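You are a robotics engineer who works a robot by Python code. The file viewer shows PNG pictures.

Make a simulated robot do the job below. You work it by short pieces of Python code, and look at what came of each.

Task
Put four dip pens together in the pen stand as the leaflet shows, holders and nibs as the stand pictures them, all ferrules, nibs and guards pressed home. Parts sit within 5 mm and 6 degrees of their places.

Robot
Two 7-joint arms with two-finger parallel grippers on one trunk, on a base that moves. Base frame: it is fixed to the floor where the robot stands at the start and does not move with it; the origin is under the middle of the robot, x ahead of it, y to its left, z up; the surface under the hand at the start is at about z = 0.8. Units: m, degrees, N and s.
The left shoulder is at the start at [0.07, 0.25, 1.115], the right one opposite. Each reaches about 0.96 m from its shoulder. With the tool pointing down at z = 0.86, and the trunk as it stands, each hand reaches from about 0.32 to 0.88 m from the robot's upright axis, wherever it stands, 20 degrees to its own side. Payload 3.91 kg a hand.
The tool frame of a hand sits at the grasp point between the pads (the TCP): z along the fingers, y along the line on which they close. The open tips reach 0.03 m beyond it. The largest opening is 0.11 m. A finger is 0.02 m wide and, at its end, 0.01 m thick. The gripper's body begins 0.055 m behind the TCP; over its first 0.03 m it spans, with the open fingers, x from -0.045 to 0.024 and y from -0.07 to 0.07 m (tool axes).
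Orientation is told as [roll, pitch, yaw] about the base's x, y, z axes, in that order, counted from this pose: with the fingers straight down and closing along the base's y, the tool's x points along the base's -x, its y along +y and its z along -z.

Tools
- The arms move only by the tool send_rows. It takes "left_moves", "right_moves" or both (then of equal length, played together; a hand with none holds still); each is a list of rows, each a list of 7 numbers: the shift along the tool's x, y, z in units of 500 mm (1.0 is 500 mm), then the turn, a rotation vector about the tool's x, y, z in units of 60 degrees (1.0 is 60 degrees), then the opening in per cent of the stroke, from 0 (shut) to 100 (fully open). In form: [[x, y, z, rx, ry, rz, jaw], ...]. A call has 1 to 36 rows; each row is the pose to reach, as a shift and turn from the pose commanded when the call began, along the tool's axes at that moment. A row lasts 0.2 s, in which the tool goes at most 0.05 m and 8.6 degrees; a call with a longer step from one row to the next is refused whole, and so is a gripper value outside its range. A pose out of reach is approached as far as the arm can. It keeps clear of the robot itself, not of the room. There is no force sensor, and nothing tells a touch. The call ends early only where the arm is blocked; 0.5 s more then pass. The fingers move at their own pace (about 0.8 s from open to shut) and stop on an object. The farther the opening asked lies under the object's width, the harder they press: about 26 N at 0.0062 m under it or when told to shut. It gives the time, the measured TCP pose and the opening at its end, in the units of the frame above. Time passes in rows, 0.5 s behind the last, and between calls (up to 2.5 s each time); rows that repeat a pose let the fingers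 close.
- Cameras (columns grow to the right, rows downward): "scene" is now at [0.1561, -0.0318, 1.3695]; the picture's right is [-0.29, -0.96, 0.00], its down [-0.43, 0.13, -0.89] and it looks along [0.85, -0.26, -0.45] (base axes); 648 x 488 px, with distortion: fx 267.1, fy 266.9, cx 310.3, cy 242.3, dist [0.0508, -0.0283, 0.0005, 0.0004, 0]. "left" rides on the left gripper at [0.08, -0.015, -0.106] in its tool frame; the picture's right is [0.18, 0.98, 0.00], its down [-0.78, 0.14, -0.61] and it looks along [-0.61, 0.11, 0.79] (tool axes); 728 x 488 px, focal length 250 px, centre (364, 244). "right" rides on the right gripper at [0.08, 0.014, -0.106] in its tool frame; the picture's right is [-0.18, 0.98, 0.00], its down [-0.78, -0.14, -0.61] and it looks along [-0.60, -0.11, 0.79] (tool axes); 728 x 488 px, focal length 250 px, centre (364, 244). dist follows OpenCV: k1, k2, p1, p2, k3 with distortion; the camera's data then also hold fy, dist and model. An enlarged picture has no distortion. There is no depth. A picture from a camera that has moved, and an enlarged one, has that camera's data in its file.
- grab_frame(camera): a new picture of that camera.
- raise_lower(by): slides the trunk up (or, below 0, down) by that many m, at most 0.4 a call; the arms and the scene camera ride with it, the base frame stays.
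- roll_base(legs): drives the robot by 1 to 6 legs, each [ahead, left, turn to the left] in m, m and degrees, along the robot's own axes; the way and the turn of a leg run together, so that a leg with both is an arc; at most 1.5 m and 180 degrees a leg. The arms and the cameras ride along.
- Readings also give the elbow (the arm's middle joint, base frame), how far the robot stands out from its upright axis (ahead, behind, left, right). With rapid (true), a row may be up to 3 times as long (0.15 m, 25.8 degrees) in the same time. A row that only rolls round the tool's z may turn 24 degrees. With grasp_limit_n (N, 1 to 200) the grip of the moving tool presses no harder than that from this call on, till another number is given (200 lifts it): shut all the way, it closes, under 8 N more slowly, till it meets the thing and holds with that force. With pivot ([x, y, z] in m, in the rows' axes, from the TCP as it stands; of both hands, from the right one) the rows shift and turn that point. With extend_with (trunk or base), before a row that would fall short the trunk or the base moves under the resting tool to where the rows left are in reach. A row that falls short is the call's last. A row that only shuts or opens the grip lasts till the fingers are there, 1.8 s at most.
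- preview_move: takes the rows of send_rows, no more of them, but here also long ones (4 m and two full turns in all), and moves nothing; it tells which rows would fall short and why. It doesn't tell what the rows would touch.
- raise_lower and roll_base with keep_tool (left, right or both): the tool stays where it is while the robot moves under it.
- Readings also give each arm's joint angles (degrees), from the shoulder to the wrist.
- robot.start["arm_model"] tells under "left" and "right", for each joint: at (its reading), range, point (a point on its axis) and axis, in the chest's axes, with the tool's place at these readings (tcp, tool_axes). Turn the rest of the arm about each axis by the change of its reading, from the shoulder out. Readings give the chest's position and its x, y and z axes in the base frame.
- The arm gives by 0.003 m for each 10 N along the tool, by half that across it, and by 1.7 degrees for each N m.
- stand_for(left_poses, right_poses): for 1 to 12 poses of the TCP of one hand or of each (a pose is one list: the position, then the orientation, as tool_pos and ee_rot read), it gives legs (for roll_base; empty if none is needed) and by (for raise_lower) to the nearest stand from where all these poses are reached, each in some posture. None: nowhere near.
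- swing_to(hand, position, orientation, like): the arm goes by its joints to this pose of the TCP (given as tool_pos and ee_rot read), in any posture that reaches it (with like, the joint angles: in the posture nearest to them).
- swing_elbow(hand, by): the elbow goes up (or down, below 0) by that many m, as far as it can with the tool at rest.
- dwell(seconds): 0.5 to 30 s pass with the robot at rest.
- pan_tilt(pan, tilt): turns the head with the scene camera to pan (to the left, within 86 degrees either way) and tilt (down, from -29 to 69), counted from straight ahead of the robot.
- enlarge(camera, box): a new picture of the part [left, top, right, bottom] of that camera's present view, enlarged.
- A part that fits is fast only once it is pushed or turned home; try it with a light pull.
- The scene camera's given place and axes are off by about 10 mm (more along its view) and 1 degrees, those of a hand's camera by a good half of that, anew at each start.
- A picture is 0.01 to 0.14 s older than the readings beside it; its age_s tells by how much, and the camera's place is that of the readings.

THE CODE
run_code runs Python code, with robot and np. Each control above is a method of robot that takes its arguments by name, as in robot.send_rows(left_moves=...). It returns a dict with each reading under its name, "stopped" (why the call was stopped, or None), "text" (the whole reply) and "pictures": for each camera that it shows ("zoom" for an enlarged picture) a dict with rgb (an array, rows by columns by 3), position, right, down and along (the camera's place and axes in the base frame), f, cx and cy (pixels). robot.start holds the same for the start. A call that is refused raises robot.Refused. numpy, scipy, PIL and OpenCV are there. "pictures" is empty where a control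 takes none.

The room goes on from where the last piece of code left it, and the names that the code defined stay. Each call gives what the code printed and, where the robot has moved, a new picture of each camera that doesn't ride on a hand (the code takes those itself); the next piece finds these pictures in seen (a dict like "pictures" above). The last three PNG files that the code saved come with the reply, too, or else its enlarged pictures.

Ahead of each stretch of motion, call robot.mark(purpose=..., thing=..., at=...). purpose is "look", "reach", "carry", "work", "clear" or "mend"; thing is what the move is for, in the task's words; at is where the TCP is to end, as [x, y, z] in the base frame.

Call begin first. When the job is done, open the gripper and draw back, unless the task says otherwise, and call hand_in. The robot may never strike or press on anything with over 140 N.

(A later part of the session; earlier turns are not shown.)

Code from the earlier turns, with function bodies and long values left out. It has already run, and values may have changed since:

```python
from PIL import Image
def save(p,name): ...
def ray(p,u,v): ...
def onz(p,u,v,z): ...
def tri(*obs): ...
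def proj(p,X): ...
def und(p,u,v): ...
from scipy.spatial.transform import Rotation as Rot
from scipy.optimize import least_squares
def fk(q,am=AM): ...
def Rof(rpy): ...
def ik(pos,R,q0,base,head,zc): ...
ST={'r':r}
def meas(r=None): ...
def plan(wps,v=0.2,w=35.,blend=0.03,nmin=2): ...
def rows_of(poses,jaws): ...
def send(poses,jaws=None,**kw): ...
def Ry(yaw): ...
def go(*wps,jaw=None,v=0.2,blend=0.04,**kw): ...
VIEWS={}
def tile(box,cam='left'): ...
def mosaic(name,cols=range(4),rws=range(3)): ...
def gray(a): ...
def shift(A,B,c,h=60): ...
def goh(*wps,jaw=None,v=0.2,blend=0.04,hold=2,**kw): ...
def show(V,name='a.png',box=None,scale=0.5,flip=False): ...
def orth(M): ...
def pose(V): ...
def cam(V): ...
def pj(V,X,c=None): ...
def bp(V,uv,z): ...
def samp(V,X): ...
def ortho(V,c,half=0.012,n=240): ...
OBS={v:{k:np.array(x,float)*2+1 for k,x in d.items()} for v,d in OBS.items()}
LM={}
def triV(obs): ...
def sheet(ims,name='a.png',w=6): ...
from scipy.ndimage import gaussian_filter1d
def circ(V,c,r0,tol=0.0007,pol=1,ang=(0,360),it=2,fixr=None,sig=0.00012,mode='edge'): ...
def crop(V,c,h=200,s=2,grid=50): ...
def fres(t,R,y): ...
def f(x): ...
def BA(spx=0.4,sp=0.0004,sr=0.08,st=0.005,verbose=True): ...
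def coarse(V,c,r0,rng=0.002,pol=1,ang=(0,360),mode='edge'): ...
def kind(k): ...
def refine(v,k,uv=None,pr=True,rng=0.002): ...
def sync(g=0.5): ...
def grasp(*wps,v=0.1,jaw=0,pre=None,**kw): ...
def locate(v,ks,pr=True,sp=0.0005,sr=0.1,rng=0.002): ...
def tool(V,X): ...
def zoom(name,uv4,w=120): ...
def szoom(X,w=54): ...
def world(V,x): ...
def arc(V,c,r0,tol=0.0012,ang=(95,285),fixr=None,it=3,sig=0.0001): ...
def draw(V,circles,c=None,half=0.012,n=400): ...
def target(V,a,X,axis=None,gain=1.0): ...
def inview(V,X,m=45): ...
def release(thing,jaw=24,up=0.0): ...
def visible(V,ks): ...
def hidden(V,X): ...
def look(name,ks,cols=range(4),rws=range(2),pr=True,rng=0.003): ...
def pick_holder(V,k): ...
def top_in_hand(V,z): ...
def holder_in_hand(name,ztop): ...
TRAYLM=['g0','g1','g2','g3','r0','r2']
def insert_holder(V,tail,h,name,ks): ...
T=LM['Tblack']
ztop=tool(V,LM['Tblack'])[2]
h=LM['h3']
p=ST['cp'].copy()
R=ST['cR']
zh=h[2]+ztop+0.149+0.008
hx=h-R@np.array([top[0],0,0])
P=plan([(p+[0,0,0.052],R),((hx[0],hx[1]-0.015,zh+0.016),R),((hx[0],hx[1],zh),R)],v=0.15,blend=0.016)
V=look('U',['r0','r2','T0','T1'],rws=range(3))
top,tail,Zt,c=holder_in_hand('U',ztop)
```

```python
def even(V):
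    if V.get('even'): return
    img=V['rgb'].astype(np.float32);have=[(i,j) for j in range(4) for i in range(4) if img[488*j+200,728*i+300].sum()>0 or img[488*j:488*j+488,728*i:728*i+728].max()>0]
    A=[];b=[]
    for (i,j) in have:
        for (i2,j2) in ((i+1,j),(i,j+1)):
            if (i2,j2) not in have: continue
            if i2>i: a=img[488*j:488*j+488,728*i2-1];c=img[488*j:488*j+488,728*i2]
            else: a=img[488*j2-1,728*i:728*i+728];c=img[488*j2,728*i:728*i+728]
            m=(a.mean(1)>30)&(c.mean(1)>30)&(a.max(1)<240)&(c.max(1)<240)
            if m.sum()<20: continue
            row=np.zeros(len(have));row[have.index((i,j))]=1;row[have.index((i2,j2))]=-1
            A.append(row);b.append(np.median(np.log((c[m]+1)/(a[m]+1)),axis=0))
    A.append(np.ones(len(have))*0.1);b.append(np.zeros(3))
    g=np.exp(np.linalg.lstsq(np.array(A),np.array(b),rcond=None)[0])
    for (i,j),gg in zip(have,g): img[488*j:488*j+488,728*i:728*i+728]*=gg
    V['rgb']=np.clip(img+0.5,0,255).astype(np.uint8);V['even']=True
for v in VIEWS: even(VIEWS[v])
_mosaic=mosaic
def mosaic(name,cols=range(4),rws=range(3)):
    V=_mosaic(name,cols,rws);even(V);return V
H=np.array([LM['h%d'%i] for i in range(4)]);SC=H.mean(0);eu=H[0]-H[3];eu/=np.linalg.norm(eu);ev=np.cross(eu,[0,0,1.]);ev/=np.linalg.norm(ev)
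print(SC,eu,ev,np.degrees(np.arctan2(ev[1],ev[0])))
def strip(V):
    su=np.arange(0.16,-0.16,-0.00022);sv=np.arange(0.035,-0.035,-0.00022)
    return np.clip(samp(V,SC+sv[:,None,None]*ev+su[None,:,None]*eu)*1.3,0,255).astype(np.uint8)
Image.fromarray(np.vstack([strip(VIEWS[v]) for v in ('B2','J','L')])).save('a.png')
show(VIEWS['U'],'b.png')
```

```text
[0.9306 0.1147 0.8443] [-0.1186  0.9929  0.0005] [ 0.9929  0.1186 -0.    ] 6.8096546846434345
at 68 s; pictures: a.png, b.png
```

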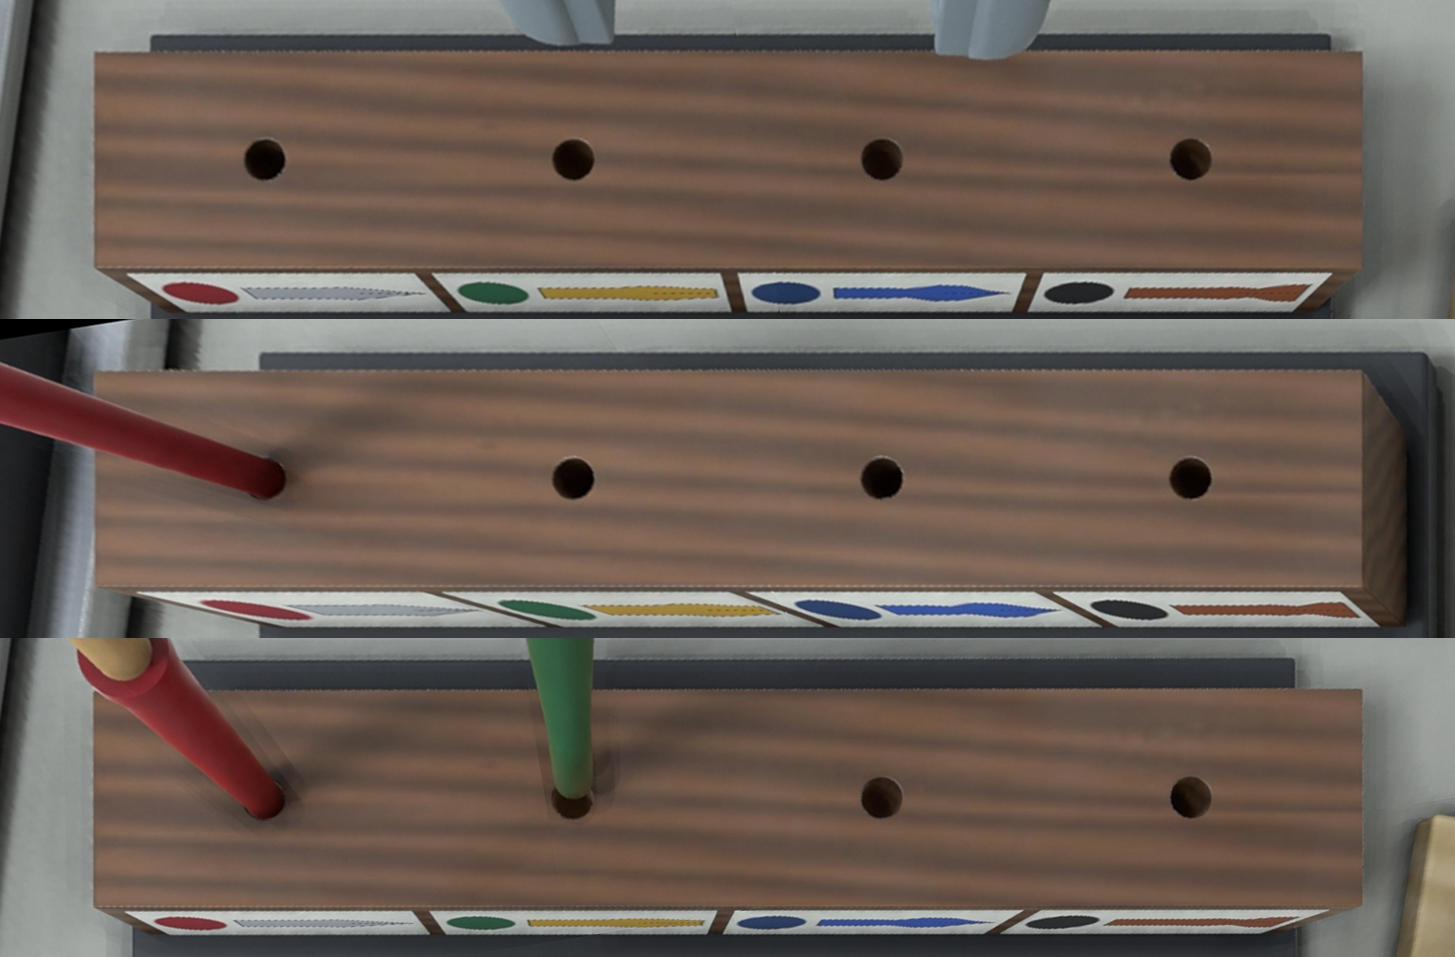

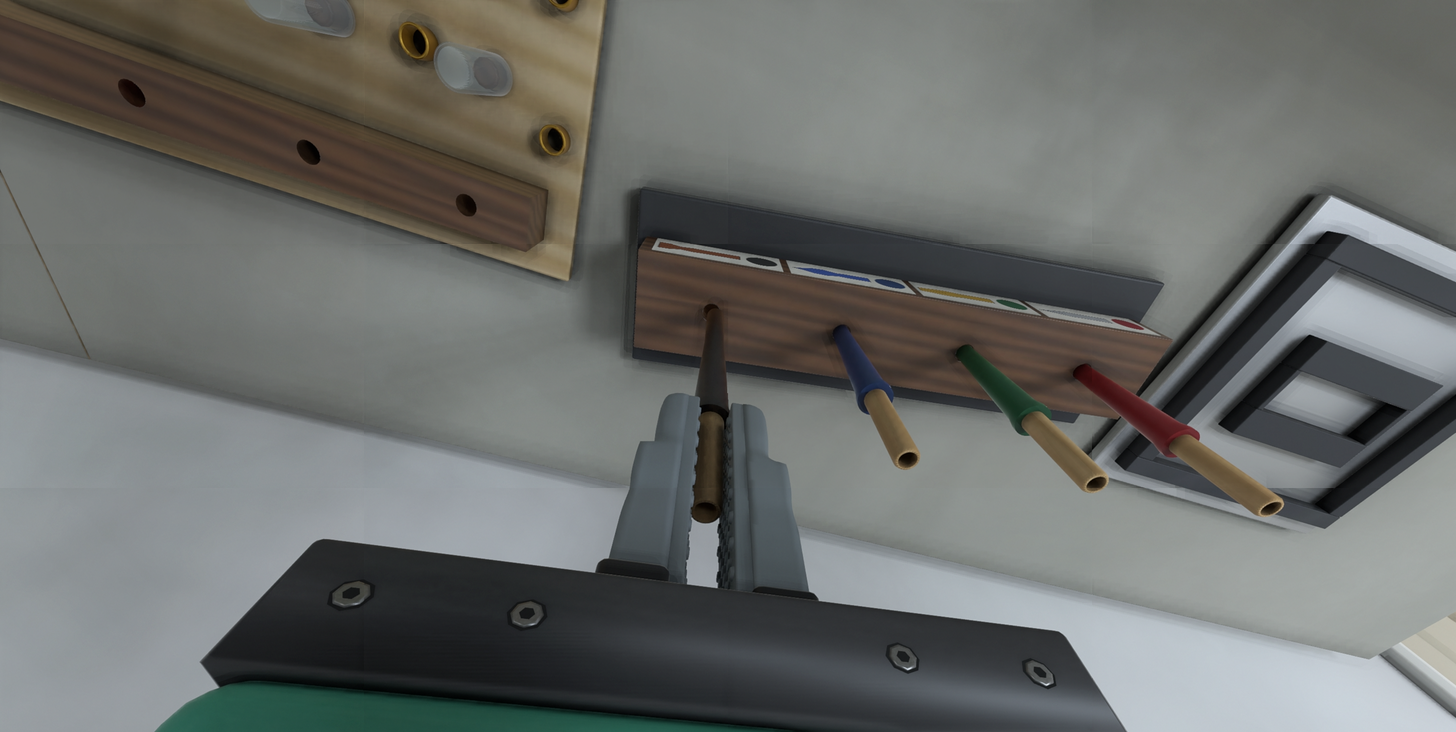

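```python
ez=np.array([0,0,1.])
EDG={'back':dict(n=ev,t=eu,d=0.0237,rng=(-0.135,0.135),dz=0,pol='red'),
     'left':dict(n=eu,t=ev,d=0.1392,rng=(-0.021,0.021),dz=0,pol='any'),
     'right':dict(n=-eu,t=ev,d=0.1398,rng=(-0.021,0.021),dz=0,pol='any'),
     'label':dict(n=-ev,t=eu,d=0.0237,rng=(-0.128,0.128),dz=-0.004,pol='white')}
def edge_obs(V,tol=0.003):
    out={}
    for k,E in EDG.items():
        ts=np.linspace(*E['rng'],60 if k in('back','label') else 24);step=4e-5;ds=np.arange(-tol-0.0008,tol+0.0008,step)
        X0=SC+E['dz']*ez+E['d']*E['n']+ts[:,None]*E['t']
        ok=np.array([inview(V,x,20) and not hidden(V,x) for x in X0])
        if ok.sum()<4: continue
        X0=X0[ok];I=np.mean([samp(V,X0[:,None,:]+ds[None,:,None]*E['n']+o*E['t']) for o in (-0.0006,-0.0003,0,0.0003,0.0006)],axis=0)
        if E['pol']=='white': G=gaussian_filter1d(I.mean(-1),4,axis=1,order=1)
        elif E['pol']=='red': G=-gaussian_filter1d(I[...,0]-I[...,2],5,axis=1,order=1)
        else: G=np.linalg.norm(gaussian_filter1d(I,5,axis=1,order=1),axis=2)+2*np.clip(-gaussian_filter1d(I[...,0]-I[...,2],5,axis=1,order=1),0,None)
        j=np.argmax(np.where(np.abs(ds)<=tol,G,-1e9),1)
        out[k]=(pj(V,X0+ds[j][:,None]*E['n']),ds[j])
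    return out
for v in ('B2','F','G','J','K','L','N'):
    o=edge_obs(VIEWS[v],0.0012);print(v,{k:(round(np.median(d)*1000,2),round(np.median(np.abs(d-np.median(d)))*1000,2),len(d)) for k,(u,d) in o.items()})
```

```text
B2 {'back': (np.float64(0.14), np.float64(0.06), 40), 'left': (np.float64(0.2), np.float64(0.0), 24), 'right': (np.float64(-0.16), np.float64(0.04), 24), 'label': (np.float64(-0.08), np.float64(0.04), 60)}
F {'back': (np.float64(0.16), np.float64(0.02), 60), 'left': (np.float64(0.44), np.float64(0.0), 24), 'right': (np.float64(-0.32), np.float64(0.04), 24), 'label': (np.float64(0.2), np.float64(0.0), 60)}
G {'back': (np.float64(0.12), np.float64(0.04), 60), 'left': (np.float64(0.2), np.float64(0.02), 24), 'right': (np.float64(-0.28), np.float64(0.04), 24), 'label': (np.float64(0.12), np.float64(0.02), 60)}
J {'back': (np.float64(0.12), np.float64(0.04), 60), 'left': (np.float64(0.08), np.float64(0.04), 24), 'right': (np.float64(-0.24), np.float64(0.0), 24), 'label': (np.float64(0.0), np.float64(0.0), 60)}
K {'back': (np.float64(0.0), np.float64(0.04), 60), 'left': (np.float64(0.5), np.float64(0.06), 24), 'right': (np.float64(-0.24), np.float64(0.0), 24), 'label': (np.float64(-0.12), np.float64(0.0), 60)}
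L {'back': (np.float64(0.04), np.float64(0.12), 60), 'left': (np.float64(0.4), np.float64(0.0), 24), 'right': (np.float64(-0.2), np.float64(0.04), 24), 'label': (np.float64(0.3), np.float64(0.1), 60)}
N {'back': (np.float64(0.12), np.float64(0.08), 47), 'left': (np.float64(0.72), np.float64(0.0), 24), 'right': (np.float64(-0.2), np.float64(0.04), 24), 'label': (np.float64(0.2), np.float64(0.08), 60)}
at 68 s; pictures: none, as the robot has not moved
```

```python
EDG['back']['d']=0.02382;EDG['left']['d']=0.1394;EDG['right']['d']=0.13957;EDG['label']['d']=0.02378
def locS(v,pr=True,sp=0.0008,sr=0.08):
    V=VIEWS[v];V['p'],V['R']=V['tp'].copy(),V['tR'].copy();x=np.zeros(6)
    for tol in (0.003,0.0008):
        o=edge_obs(V,tol)
        def f(x):
            V['p'],V['R']=V['tp']+x[:3]*1e-3,Rot.from_rotvec(np.radians(x[3:])).as_matrix()@V['tR']
            res=[x[:3]*1e-3/sp,x[3:]/sr]
            for k,(uv,_) in o.items():
                E=EDG[k];X=bp(V,uv,SC[2]+E['dz']+0.0*(0));res.append(((X-SC)@E['n']-E['d'])/0.0002)
            return np.concatenate(res)
        def rho(z):
            r=np.vstack([np.log1p(z),1/(1+z),-1/(1+z)**2]);r[0,:6]=z[:6];r[1,:6]=1;r[2,:6]=0;return r
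        x=least_squares(f,x,loss='soft_l1').x if tol>0.001 else x
        s=least_squares(f,x,loss=rho);x=s.x;f(x)
    if pr:
        i=6;d={}
        for k,(uv,_) in o.items(): e=s.fun[i:i+len(uv)]*0.2;i+=len(uv);d[k]=(float(np.median(e).round(2)),int((np.abs(e)<0.25).sum()))
        print(v,'dpose',x.round(2),d)
    return V
for v in ('F','G','L','N','Q','R','U'):
    V=locS(v)
    for k in ('T0','T1'):
        if v in 'LNQR' and k in OBS[v]: print('   ',k,bp(V,OBS[v][k],0.9635))
for a,b,k in [('L','N','T0'),('L','Q','T0'),('N','R','T0'),('Q','R','T1')]: print(k,triV([(VIEWS[v],OBS[v][k]) for v in (a,b)]))
top,tail,Zt,c=holder_in_hand('U',ztop)
print('tail-hole',(c-LM['h3'])*1000)
sheet([draw(Zt,[(c,0.00425),(LM['h3'],0.0045)])],'b.png',1)
```

```text
F dpose [ 0.33 -1.28 -1.08 -0.11 -0.01  0.09] {'back': (0.05, 58), 'left': (-0.02, 24), 'right': (-0.06, 24), 'label': (0.04, 58)}
G dpose [-0.53 -0.08  0.27 -0.07 -0.    0.08] {'back': (0.01, 58), 'left': (0.01, 24), 'right': (-0.03, 24), 'label': (0.0, 59)}
L dpose [ 0.47 -0.08  0.05 -0.    0.06 -0.13] {'back': (0.05, 57), 'left': (-0.0, 24), 'right': (-0.02, 24), 'label': (0.05, 58)}
    T0 [0.918  0.215  0.9635]
N dpose [-0.23 -0.8  -1.05 -0.02  0.02 -0.02] {'back': (0.02, 43), 'left': (0.0, 24), 'right': (-0.02, 24), 'label': (0.01, 59)}
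    T0 [0.9177 0.2147 0.9635]
Q dpose [-0.09 -0.38  0.14  0.08  0.06 -0.06] {'back': (0.05, 55), 'left': (-0.03, 20), 'right': (-0.03, 24), 'label': (0.04, 58)}
    T0 [0.9183 0.2145 0.9635]
    T1 [0.926  0.1474 0.9635]
R dpose [ 0.65  0.01 -0.77  0.03  0.   -0.08] {'back': (0.02, 42), 'left': (-0.02, 19), 'right': (0.01, 24), 'label': (0.01, 58)}
    T0 [0.918  0.2139 0.9635]
    T1 [0.9255 0.1469 0.9635]
U dpose [0.17 0.65 1.02 0.05 0.02 0.1 ] {'back': (0.0, 48), 'left': (-0.01, 18), 'right': (-0.0, 24), 'label': (0.0, 58)}
T0 [0.9187 0.2159 0.9621]
T0 [0.9187 0.2158 0.9623]
T0 [0.9187 0.2158 0.9623]
T1 [0.9269 0.1486 0.9616]
top [-2.8136 -0.0117 -8.3072] shoulder [-2.6734  0.1582 36.8037] tail [ -2.0393   0.3028 140.6059] 0.004251757524995083 0.02134459603954486
tail-hole [-1.2436  2.129   8.4059]
at 68 s; pictures: b.png
```

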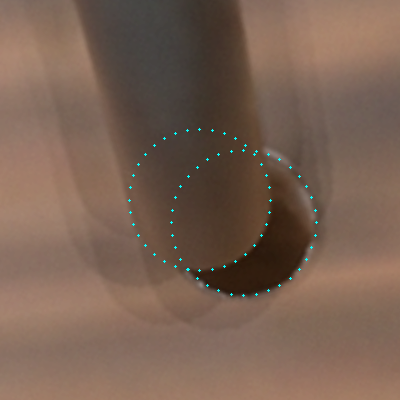

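```python
def lookS(name,rws=range(3),pr=True):
    mosaic(name,range(4),rws);return locS(name,pr=pr)
r=goh(target(Zt,tail,LM['h3']+[0,0,0.003]),v=0.03,hold=1)
V=lookS('V',range(2));d=world(V,tail)-LM['h3'];print('tail-hole',d*1000)
if np.hypot(d[0],d[1])<0.0011:
    a1=target(V,tail,LM['h3']+[0,0,0.001]);a2=target(V,tail,LM['h3']+[0,0,-0.0325])
    P=plan([a1,a2],v=0.03,blend=0.002);r=send(P+[P[-1]])
    V=lookS('W');print('tail-hole',(world(V,tail)-LM['h3'])*1000,top_in_hand(V,ztop)[0]*1000);show(V)
```

```text
t 69.2 n 3 stop None pos [0.9407 0.01   0.988 ] rot [-0.1, 0.2, 4.9] err mm [-0.52 -1.17  0.5 ] open 0.0082 elbow [0.6307, 0.1972, 1.269] q [57.4, 89.2, -72.1, 70.1, -85.2, 76.0, -140.9] chest z 1.2754
V dpose [ 1.05  0.87 -0.15  0.03 -0.03  0.07] {'back': (0.01, 44), 'left': (0.01, 18), 'right': (-0.01, 24), 'label': (0.0, 58)}
tail-hole [ 0.6639 -2.4126  3.0368]
at 69 s; pictures: scene, 331_zoom.png, 332_zoom.png, 333_zoom.png
```

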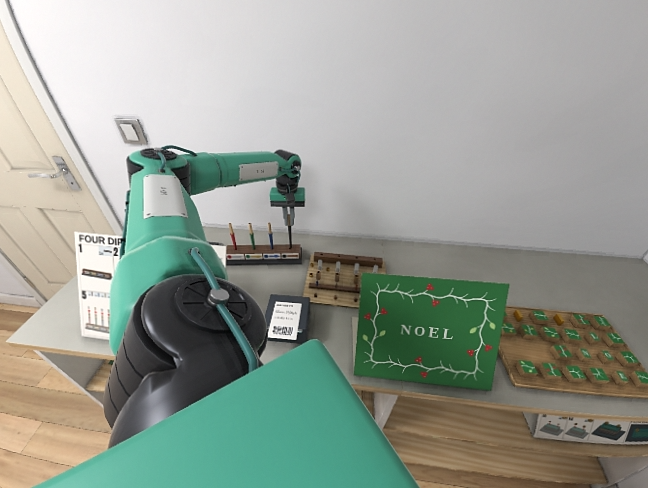

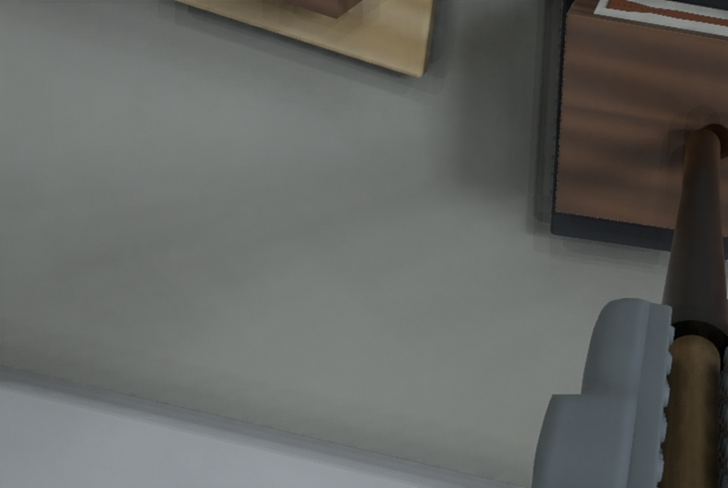

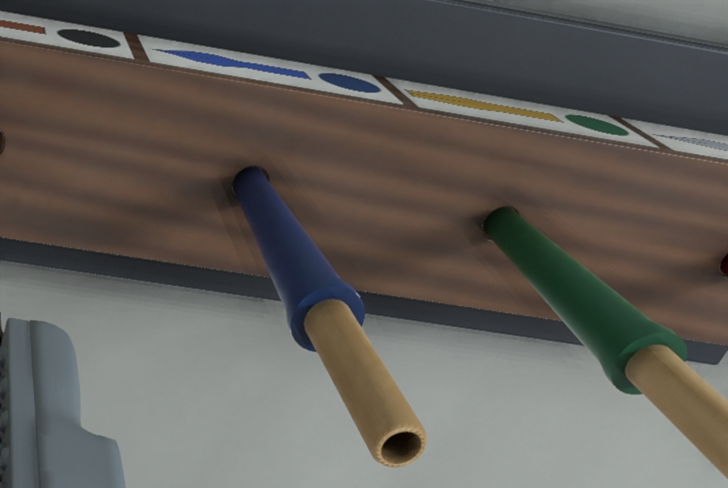

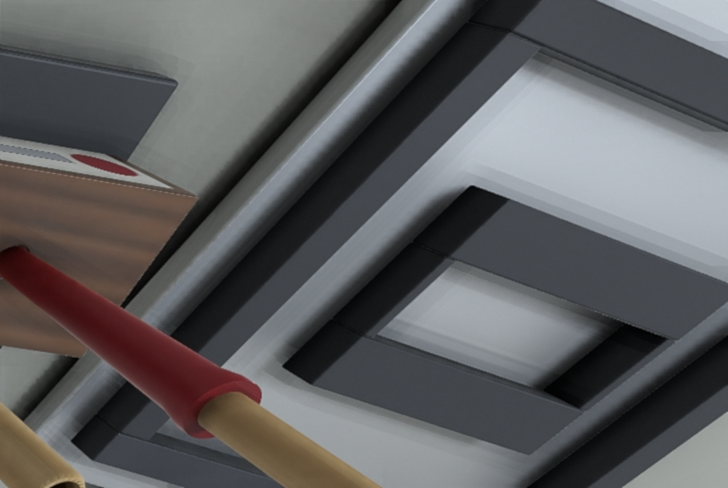

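```python
for i,s in enumerate((0.5,0.5,1.0)):
    r=robot.dwell(seconds=s);ST['r']=r
    V=lookS('V%d'%i,range(2),pr=False);d=world(V,tail)-LM['h3']
    print(r['t'],'tail-hole',(d*1000).round(2),'read-cmd',((meas()[0]-ST['cp'])*1000).round(2),'true-cmd',((V['p']-ST['cp'])*1000).round(2),r['left_ee_rot'],r['left_joint angles'],r['chest position'])
Image.new('RGB',(8,8)).save('a.png')
```

```text
69.7 tail-hole [ 0.69 -2.36  2.98] read-cmd [-0.52 -1.17  0.4 ] true-cmd [ 0.58 -0.29  0.29] [-0.1, 0.2, 4.9] [57.4, 89.2, -72.1, 70.1, -85.2, 76.0, -140.9] [0.0539, -0.1112, 1.2754]
70.2 tail-hole [ 0.7  -2.37  2.99] read-cmd [-0.52 -1.17  0.4 ] true-cmd [ 0.61 -0.29  0.31] [-0.1, 0.2, 4.9] [57.4, 89.2, -72.1, 70.1, -85.2, 76.0, -140.9] [0.0539, -0.1112, 1.2754]
71.2 tail-hole [ 0.71 -2.31  3.03] read-cmd [-0.52 -1.17  0.5 ] true-cmd [ 0.59 -0.24  0.34] [-0.1, 0.2, 4.9] [57.4, 89.2, -72.1, 70.1, -85.2, 76.0, -140.9] [0.0539, -0.1112, 1.2754]
at 71 s; pictures: scene, a.png
```

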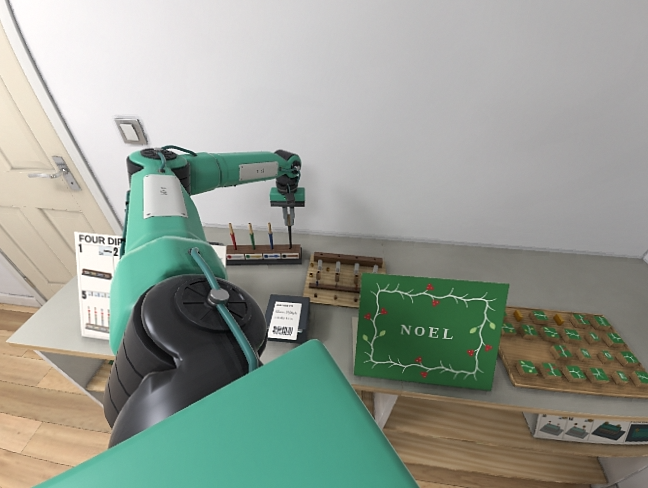

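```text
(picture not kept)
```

```python
LOG=[]
def aim(V,a,X,g=0.5,bias=(0.0001,-0.0001,0.0007)):
    "commanded pose to put tool point a on X; g: share of the present tracking error expected to stay"
    p,R=pose(V);e=p-ST['cp'];e=g*e+(1-g)*np.array(bias)
    return np.asarray(X)-R@np.asarray(a)-e,ST['cR']
def logv(V,tag=''):
    e=(V['p']-ST['cp'])*1000;LOG.append((tag,ST['cp'].copy(),e,ST['r']['left_joint angles']));print('   true-cmd',e.round(2))
r=goh(aim(V,tail,LM['h3']+[0,0,0.002]),v=0.01,hold=0)
V=lookS('V4',range(2));logv(V);d=world(V,tail)-LM['h3'];print('tail-hole',d*1000)
if np.hypot(d[0],d[1])<0.0011:
    a1=aim(V,tail,LM['h3']+[0,0,0.000],g=0.8);a2=aim(V,tail,LM['h3']+[0,0,-0.0325])
    P=plan([a1,a2],v=0.03,blend=0.002);r=send(P+[P[-1]])
    V=lookS('W');logv(V);print('tail-hole',(world(V,tail)-LM['h3'])*1000,top_in_hand(V,ztop)[0]*1000)
show(V)
```

```text
t 72.0 n 2 stop None pos [0.9408 0.0142 0.985 ] rot [-0.1, 0.2, 4.9] err mm [ 0.04  0.79 -1.29] open 0.0082 elbow [0.6288, 0.1995, 1.2705] q [57.1, 89.5, -72.3, 70.1, -84.9, 75.5, -141.2] chest z 1.2754
V4 dpose [ 0.57 -0.14  0.58  0.03 -0.    0.09] {'back': (0.01, 48), 'left': (-0.01, 19), 'right': (-0.0, 24), 'label': (0.0, 58)}
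   true-cmd [ 0.6   0.65 -0.71]
tail-hole [0.2065 0.7885 0.7716]
t 73.9 n 9 stop None pos [0.9422 0.0124 0.9547] rot [-0.1, 0.3, 4.9] err mm [ 1.39 -0.6   2.38] open 0.0082 elbow [0.6332, 0.1909, 1.263] q [54.5, 87.7, -73.8, 68.2, -83.7, 71.7, -141.9] chest z 1.2754
W dpose [-0.5   0.69 -1.13  0.03 -0.01  0.08] {'back': (0.03, 36), 'left': (-0.02, 17), 'right': (-0.01, 24), 'label': (0.01, 58)}
   true-cmd [0.9  0.09 1.25]
tail-hole [  0.3172  -0.2166 -31.2454] [-2.7659 -0.0048 -8.3106]
at 74 s; pictures: scene, a.png
```

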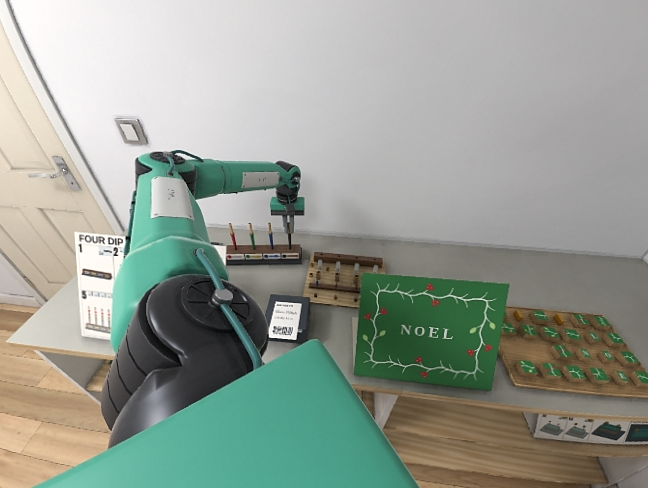

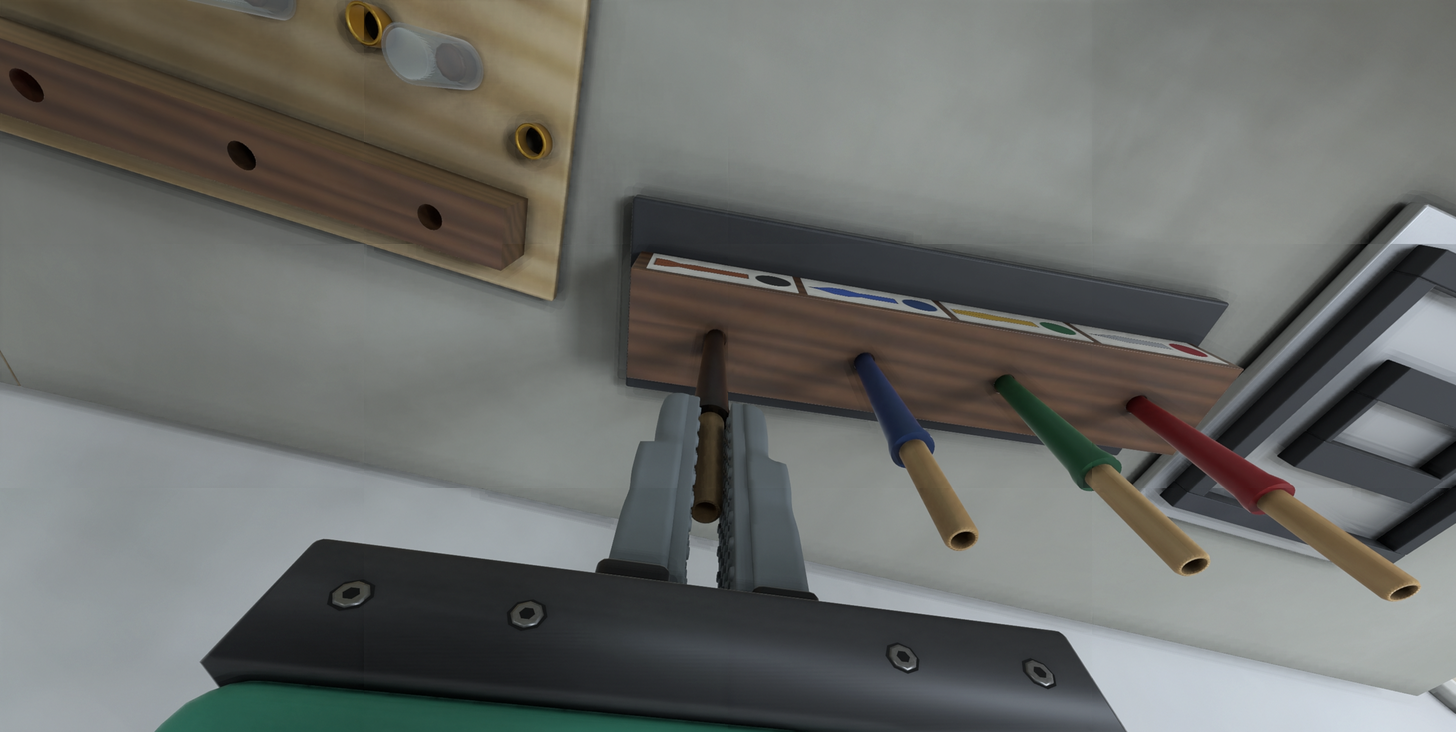

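```python
ZT=0.9622
release('black holder',jaw=26,up=0.0015)
G=LM['g0'];robot.mark(purpose='reach',thing='first cork grip',at=[G[0],G[1],0.8535])
p=ST['cp'].copy();R=ST['cR']
r=goh((p+[0,0,0.058],R),((0.90,-0.03,1.005),R),((G[0],G[1],0.92),R),((G[0],G[1],0.885),R),v=0.2,blend=0.025)
LM['r1']=(LM['r0']+LM['r2'])/2
V=look('X',['g0','g1','g2','r0','r1','r2'],rws=range(3));logv(V);show(V)
print(V['p']-G)
```

```text
t 74.9 n 1 stop None pos [0.9408 0.0131 0.9538] rot [0.0, -0.2, 5.0] err mm [-0.01  0.1  -0.02] open 0.0281 elbow [0.6334, 0.1939, 1.2619] q [54.4, 88.1, -73.8, 68.8, -84.0, 71.3, -141.4] chest z 1.2754
t 77.4 n 12 stop None pos [ 0.8329 -0.1038  0.885 ] rot [0.1, -0.1, 5.0] err mm [-0.17 -0.94  0.  ] open 0.0281 elbow [0.6429, 0.1706, 1.2421] q [48.6, 83.4, -74.9, 88.3, -94.2, 63.7, -115.8] chest z 1.2803
X dpose [ 0.89 -0.12  0.66 -0.03 -0.04  0.  ] res px {'g0': 0.09, 'g1': 0.07, 'g2': 0.05, 'r2': 0.06}
   true-cmd [ 0.72 -1.06  0.66]
[ 0.0007 -0.0011  0.045 ]
at 77 s; pictures: scene, a.png
```

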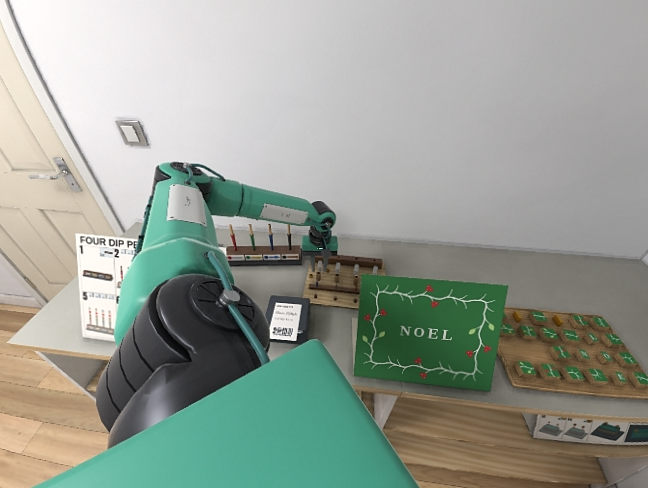

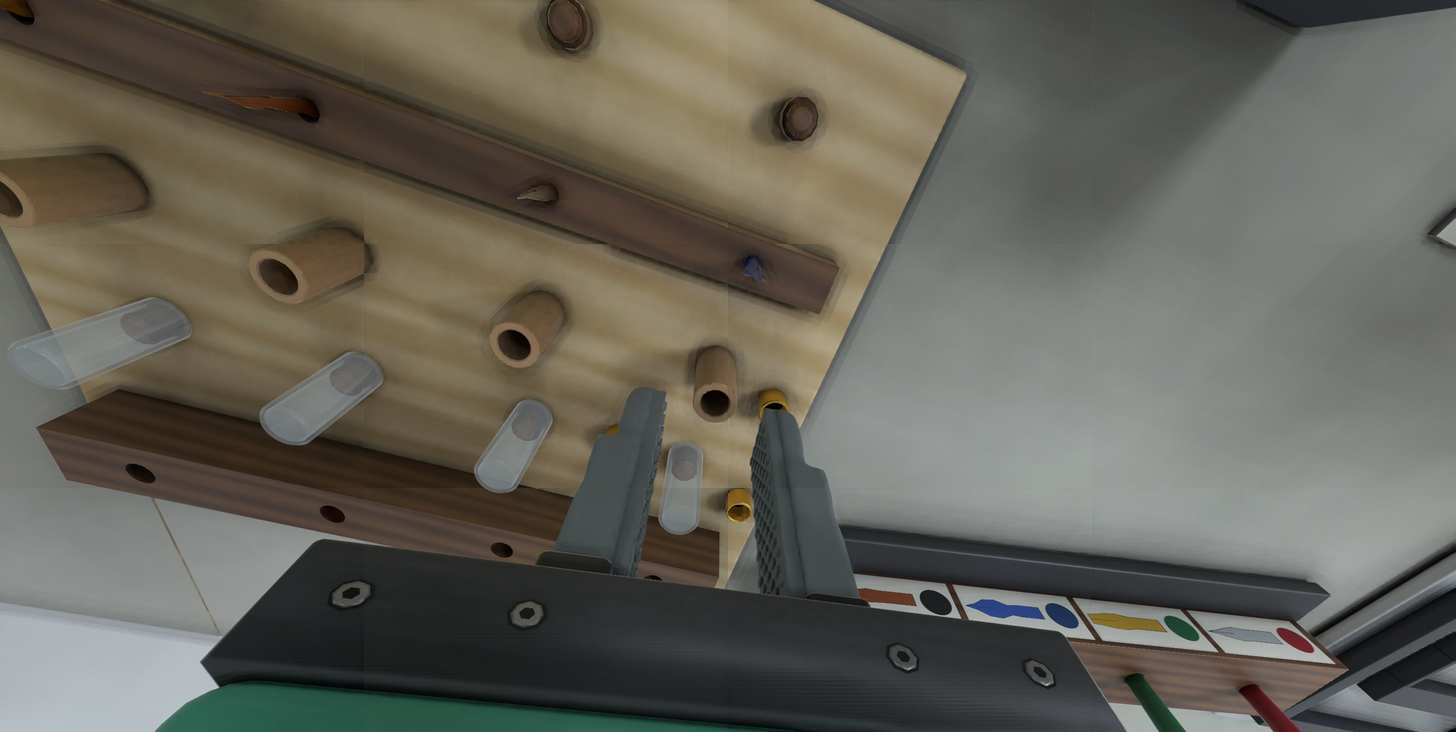

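```python
for k,ang in (('g0',(100,270)),('g1',(60,220)),('g2',(30,190))):
    c,rr,e=arc(V,LM[k],0.0074,tol=0.0006,ang=(0,360));print(k,'top',(c-LM[k])*1000,rr,e)
    C,_=cam(V);a=np.degrees(np.arctan2(C[1]-LM[k][1],C[0]-LM[k][0]))
    for z in (0.806,0.808):
        c2,r2,e=arc(V,[*LM[k][:2],z],rr,tol=0.0015,ang=(a-75,a+75),fixr=rr);print('   base',z,(c2-LM[k])*1000,r2,e)
NZ={}
for n,uv in (('blue',(1506,536)),('steel',(1076,386)),('copper',(524,206))):
    NZ[n,'X']=zoom('X',uv,w=90)
sheet([NZ[n,'X']['rgb'] for n in ('blue','steel','copper')],'a.png',2)
```

```text
g0 top [-0.0546 -0.0085  0.    ] 0.007462054784979745 0.019988996686162608
   base 0.806 [  1.0345   0.2852 -34.6817] 0.007581575886226802 0.01640762365700299
   base 0.808 [  0.1588   0.0821 -32.6817] 0.007465388995927906 0.015068548070961363
g1 top [0.0221 0.1199 0.    ] 0.007393915456767018 0.036429643991805705
   base 0.806 [  0.9053  -0.5763 -34.5896] 0.007525624309818988 0.02468717679037713
   base 0.808 [  0.0452  -0.0384 -32.5896] 0.007399608179486962 0.023829135938404633
g2 top [0.0045 0.043  0.    ] 0.007454773578829892 0.021910199765212912
   base 0.806 [  0.6863  -0.5065 -34.5687] 0.007453768195284186 0.24960886969285667
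   base 0.808 [  0.065   -0.0825 -32.5687] 0.0074488482203240594 0.3673616173538461
at 77 s; pictures: a.png
```

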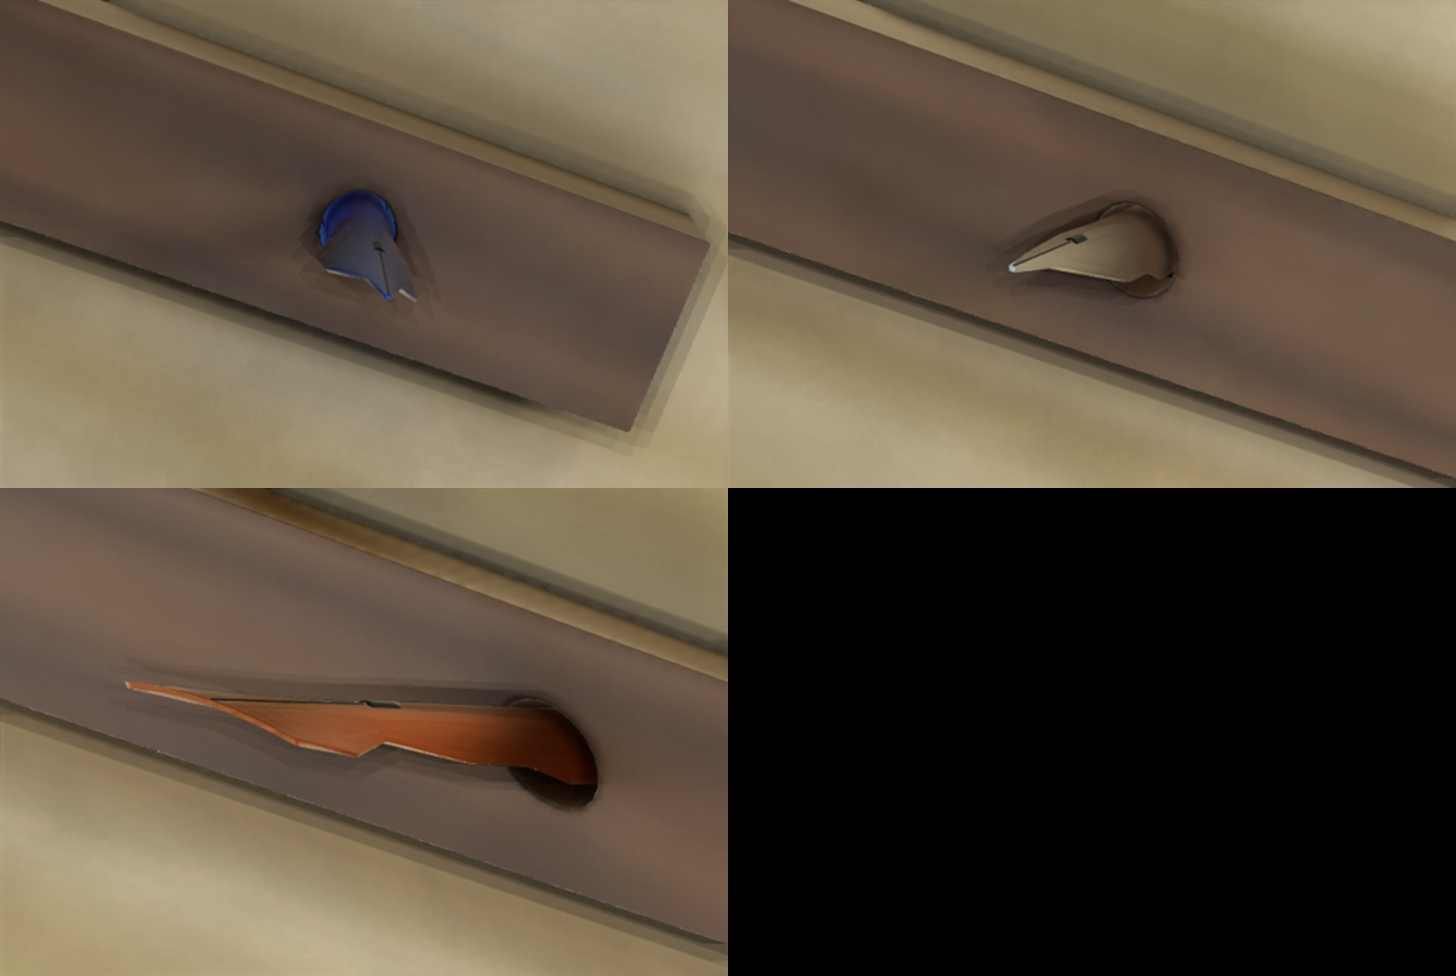

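```python
GL=0.0322
def pick(V,X,zt,v=0.06,g=0.4,**kw):
    "put the point X at height zt on the tool's axis and close"
    a=aim(V,[0,0,zt],X,g=g)
    mid=(np.array([a[0][0],a[0][1],a[0][2]+0.6*(ST['cp'][2]-a[0][2])]),a[1])
    return grasp(mid,a,v=v,**kw)
def grip_in_hand(name,zt):
    Zg=zoom(name,(1425,790),w=120)
    c=coarse(Zg,world(Zg,[0,0,zt]),0.00481,rng=0.003);ct,rt,e=circ(Zg,c,0.00481,tol=0.0003)
    top=tool(Zg,ct);C,_=cam(Zg);a=np.degrees(np.arctan2(C[1]-ct[1],C[0]-ct[0]))
    cb,rb,e2=arc(Zg,world(Zg,top+[0,0,GL]),0.00746,tol=0.001,ang=(a-80,a+80),fixr=0.00746)
    bot=tool(Zg,cb);print('grip top',(top*1000).round(2),round(rt*1000,2),round(e,3),'bottom',(bot*1000).round(2),round(e2,3))
    return top,bot,Zg,draw(Zg,[(ct,rt),(cb,rb)],half=0.02)
def find_top(name,i,z=None,r0=0.0031):
    V=VIEWS[name];k='T%d'%i;X=np.array([*LM['h%d'%i][:2],z or ZT]) if k not in LM else np.array([*LM[k][:2],z or ZT])
    Zt=zoom(name,pj(V,X));c=coarse(Zt,X,r0,rng=0.0035);c,rr,e=circ(Zt,c,r0,tol=0.0003)
    print(k,c,'lean',((c-LM['h%d'%i])*1000).round(2)[:2],'r',round(rr*1000,2),round(e,3))
    return c,Zt,draw(Zt,[(c,rr)],half=0.02)
V=VIEWS['X'];r=pick(V,LM['g0'],0.013)
V=look('Y',['g1','g2','r2'],rws=range(3));logv(V)
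zt=tool(V,LM['g0'])[2];print(tool(V,LM['g0'])*1000)
top,bot,Zg,im=grip_in_hand('Y',zt);sheet([im],'a.png',1);save(Zg,'b.png')
```

```text
t 79.1 n 6 stop None pos [ 0.8326 -0.1029  0.8552] rot [0.1, 0.0, 5.0] err mm [-0.09 -0.5   2.2 ] open 0.0139 elbow [0.6496, 0.1612, 1.2289] q [46.4, 81.3, -75.9, 85.9, -94.7, 60.5, -116.0] chest z 1.2803
Y dpose [-0.09 -0.66 -0.75  0.07 -0.    0.02] res px {'g1': 0.09, 'g2': 0.05}
   true-cmd [-0.18 -1.16  1.45]
[-0.6144  0.6026 13.7688]
grip top [-0.9   0.01 13.77] 4.89 0.001 bottom [-0.75  0.01 45.97] 0.05
at 79 s; pictures: scene, a.png, b.png
```

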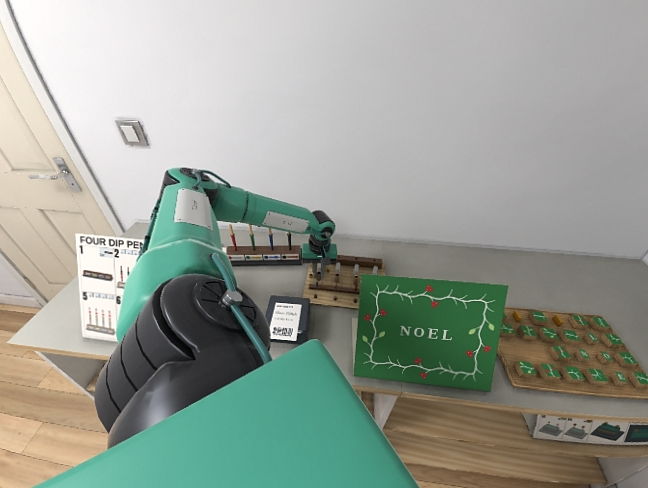

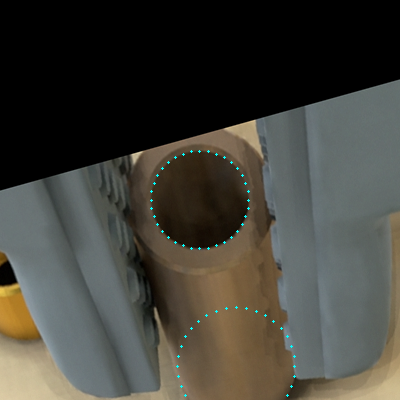

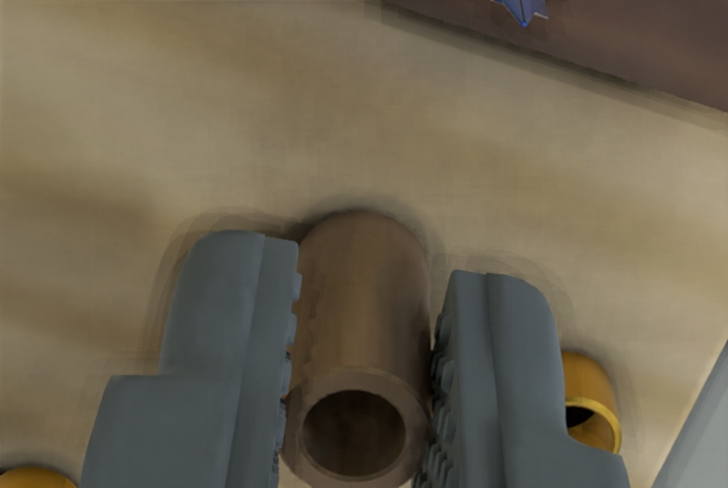

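```python
def carry(T,a,gap,lift=0.04,R=None,v=0.2):
    R=ST['cR'] if R is None else R
    p=ST['cp'].copy();e=np.array(T)+[0,0,gap]-R@a-np.array([0.0001,-0.0001,0.0007])
    zc=e[2]+0.012
    m=np.array([min(0.86,p[0]+0.04),p[1]+0.45*(e[1]-p[1]),zc-0.01])
    d=e-m;d[2]=0;d/=np.linalg.norm(d)
    Rm=Rot.from_rotvec(0.6*Rot.from_matrix(R@ST['cR'].T).as_rotvec()).as_matrix()@ST['cR']
    P=plan([(p+[0,0,lift],ST['cR']),(m,Rm),(np.array([e[0],e[1],zc])-0.008*d,R),(e,R)],v=v,blend=0.02)
    # ease the first centimetres so the part comes off its peg straight
    return send(P+[P[-1]]*2)
LM['T0']=np.array([0.9187,0.2158,ZT])
robot.mark(purpose='carry',thing='first cork grip onto the red holder',at=[0.918,0.216,0.963])
r=carry(LM['T0'],bot,0.022)
V=lookS('Z0');logv(V)
top,bot,Zg,im=grip_in_hand('Z0',zt)
T,Zt,im2=find_top('Z0',0);LM['T0']=T
print('bottom-T',(world(V,bot)-T)*1000);sheet([im,im2],'a.png',2);save(Zt,'b.png')
```

```text
t 82.7 n 17 stop None pos [0.9171 0.2162 1.0289] rot [0.1, 0.0, 5.0] err mm [-0.76  0.38 -0.57] open 0.0139 elbow [0.5674, 0.2684, 1.3397] q [51.6, 106.2, -79.8, 66.3, -68.9, 69.9, -163.8] chest z 1.2799
Z0 dpose [ 0.35  0.96  0.18 -0.07  0.03 -0.02] {'back': (0.06, 47), 'left': (-0.03, 24), 'right': (-0.02, 20), 'label': (0.04, 57)}
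   true-cmd [-0.41  1.34 -0.39]
grip top [-0.89  0.01 13.77] 4.89 0.017 bottom [-0.78 -0.02 45.97] 0.002
T0 [0.9188 0.2159 0.9622] lean [0.23 0.04] r 3.08 0.024
bottom-T [-0.5747  1.3497 20.9081]
at 83 s; pictures: scene, a.png, b.png
```

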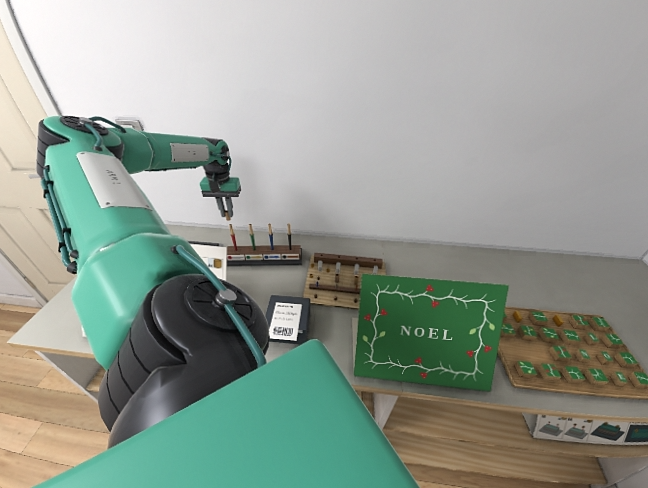

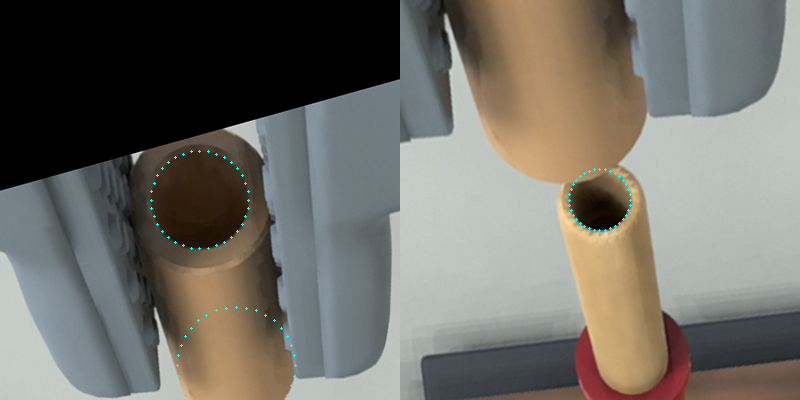

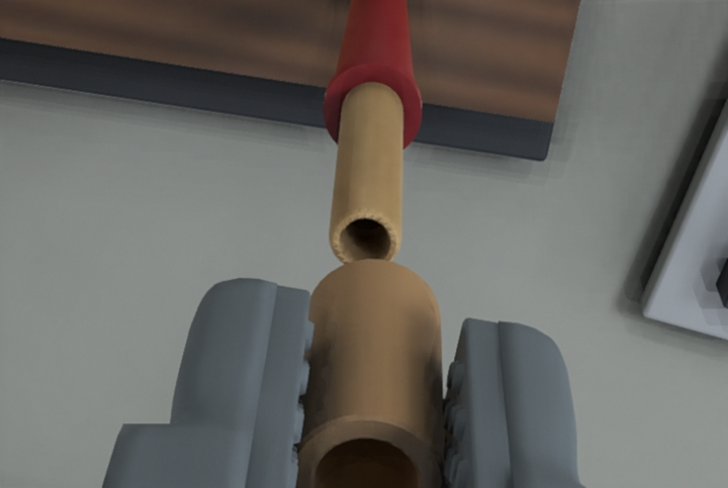

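```python
def settle(name,a,T,gap=0.002,tol=0.0007,tries=3,V=None,v=0.04,g0=0.4):
    for i in range(tries):
        r=goh(aim(V,a,T+[0,0,gap],g=g0 if i==0 else 0.6),v=v if i==0 else 0.01,hold=1 if i==0 else 0)
        V=lookS(name+'_%d'%i,range(2),pr=False);logv(V);d=world(V,a)-T;print('   offset',(d*1000).round(2))
        if np.hypot(d[0],d[1])<tol: return V,True
    return V,False
def slide(V,a,T,depth,v=0.03,g=0.85,hold=1):
    d=world(V,a)-T
    a1=aim(V,a,T+[0,0,min(d[2]-0.001,0.0)],g=g);a2=aim(V,a,T+[0,0,-depth],g=g)
    P=plan([a1,a2],v=v,blend=0.002);return send(P+[P[-1]]*hold)
V,ok=settle('Z1',bot,T,V=V)
if ok:
    slide(V,bot,T,0.045,v=0.035)
    V=lookS('Z2');logv(V);print('bottom-T',(world(V,bot)-T)*1000)
    _,_,Zg,im=grip_in_hand('Z2',zt);save(Zg,'a.png')
    save(szoom(T+[0,0,-0.05],54),'b.png')
```

```text
t 83.8 n 5 stop None pos [0.9185 0.2159 1.0105] rot [0.1, 0.0, 5.0] err mm [0.37 0.57 0.59] open 0.0139 elbow [0.5701, 0.2669, 1.3345] q [51.2, 105.0, -81.8, 65.6, -67.9, 67.7, -164.1] chest z 1.2799
   true-cmd [0.11 0.12 0.01]
   offset [ 0.21 -0.37  1.75]
t 86.2 n 10 stop None pos [0.9183 0.2159 0.9649] rot [0.0, 0.0, 5.0] err mm [0.38 0.16 1.85] open 0.0139 elbow [0.5857, 0.2536, 1.3215] q [49.9, 101.8, -86.9, 63.3, -64.4, 62.0, -165.8] chest z 1.2799
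Z2 dpose [ 0.04 -0.23 -1.1   0.02  0.   -0.01] {'back': (0.02, 51), 'left': (0.01, 24), 'right': (0.01, 14), 'label': (0.0, 58)}
   true-cmd [ 0.43 -0.07  0.75]
bottom-T [  0.348   -0.1464 -44.3653]
grip top [-0.89  0.19 13.77] 5.01 0.031 bottom [-0.77 -0.02 45.97] 0.018
at 86 s; pictures: scene, a.png, b.png
```

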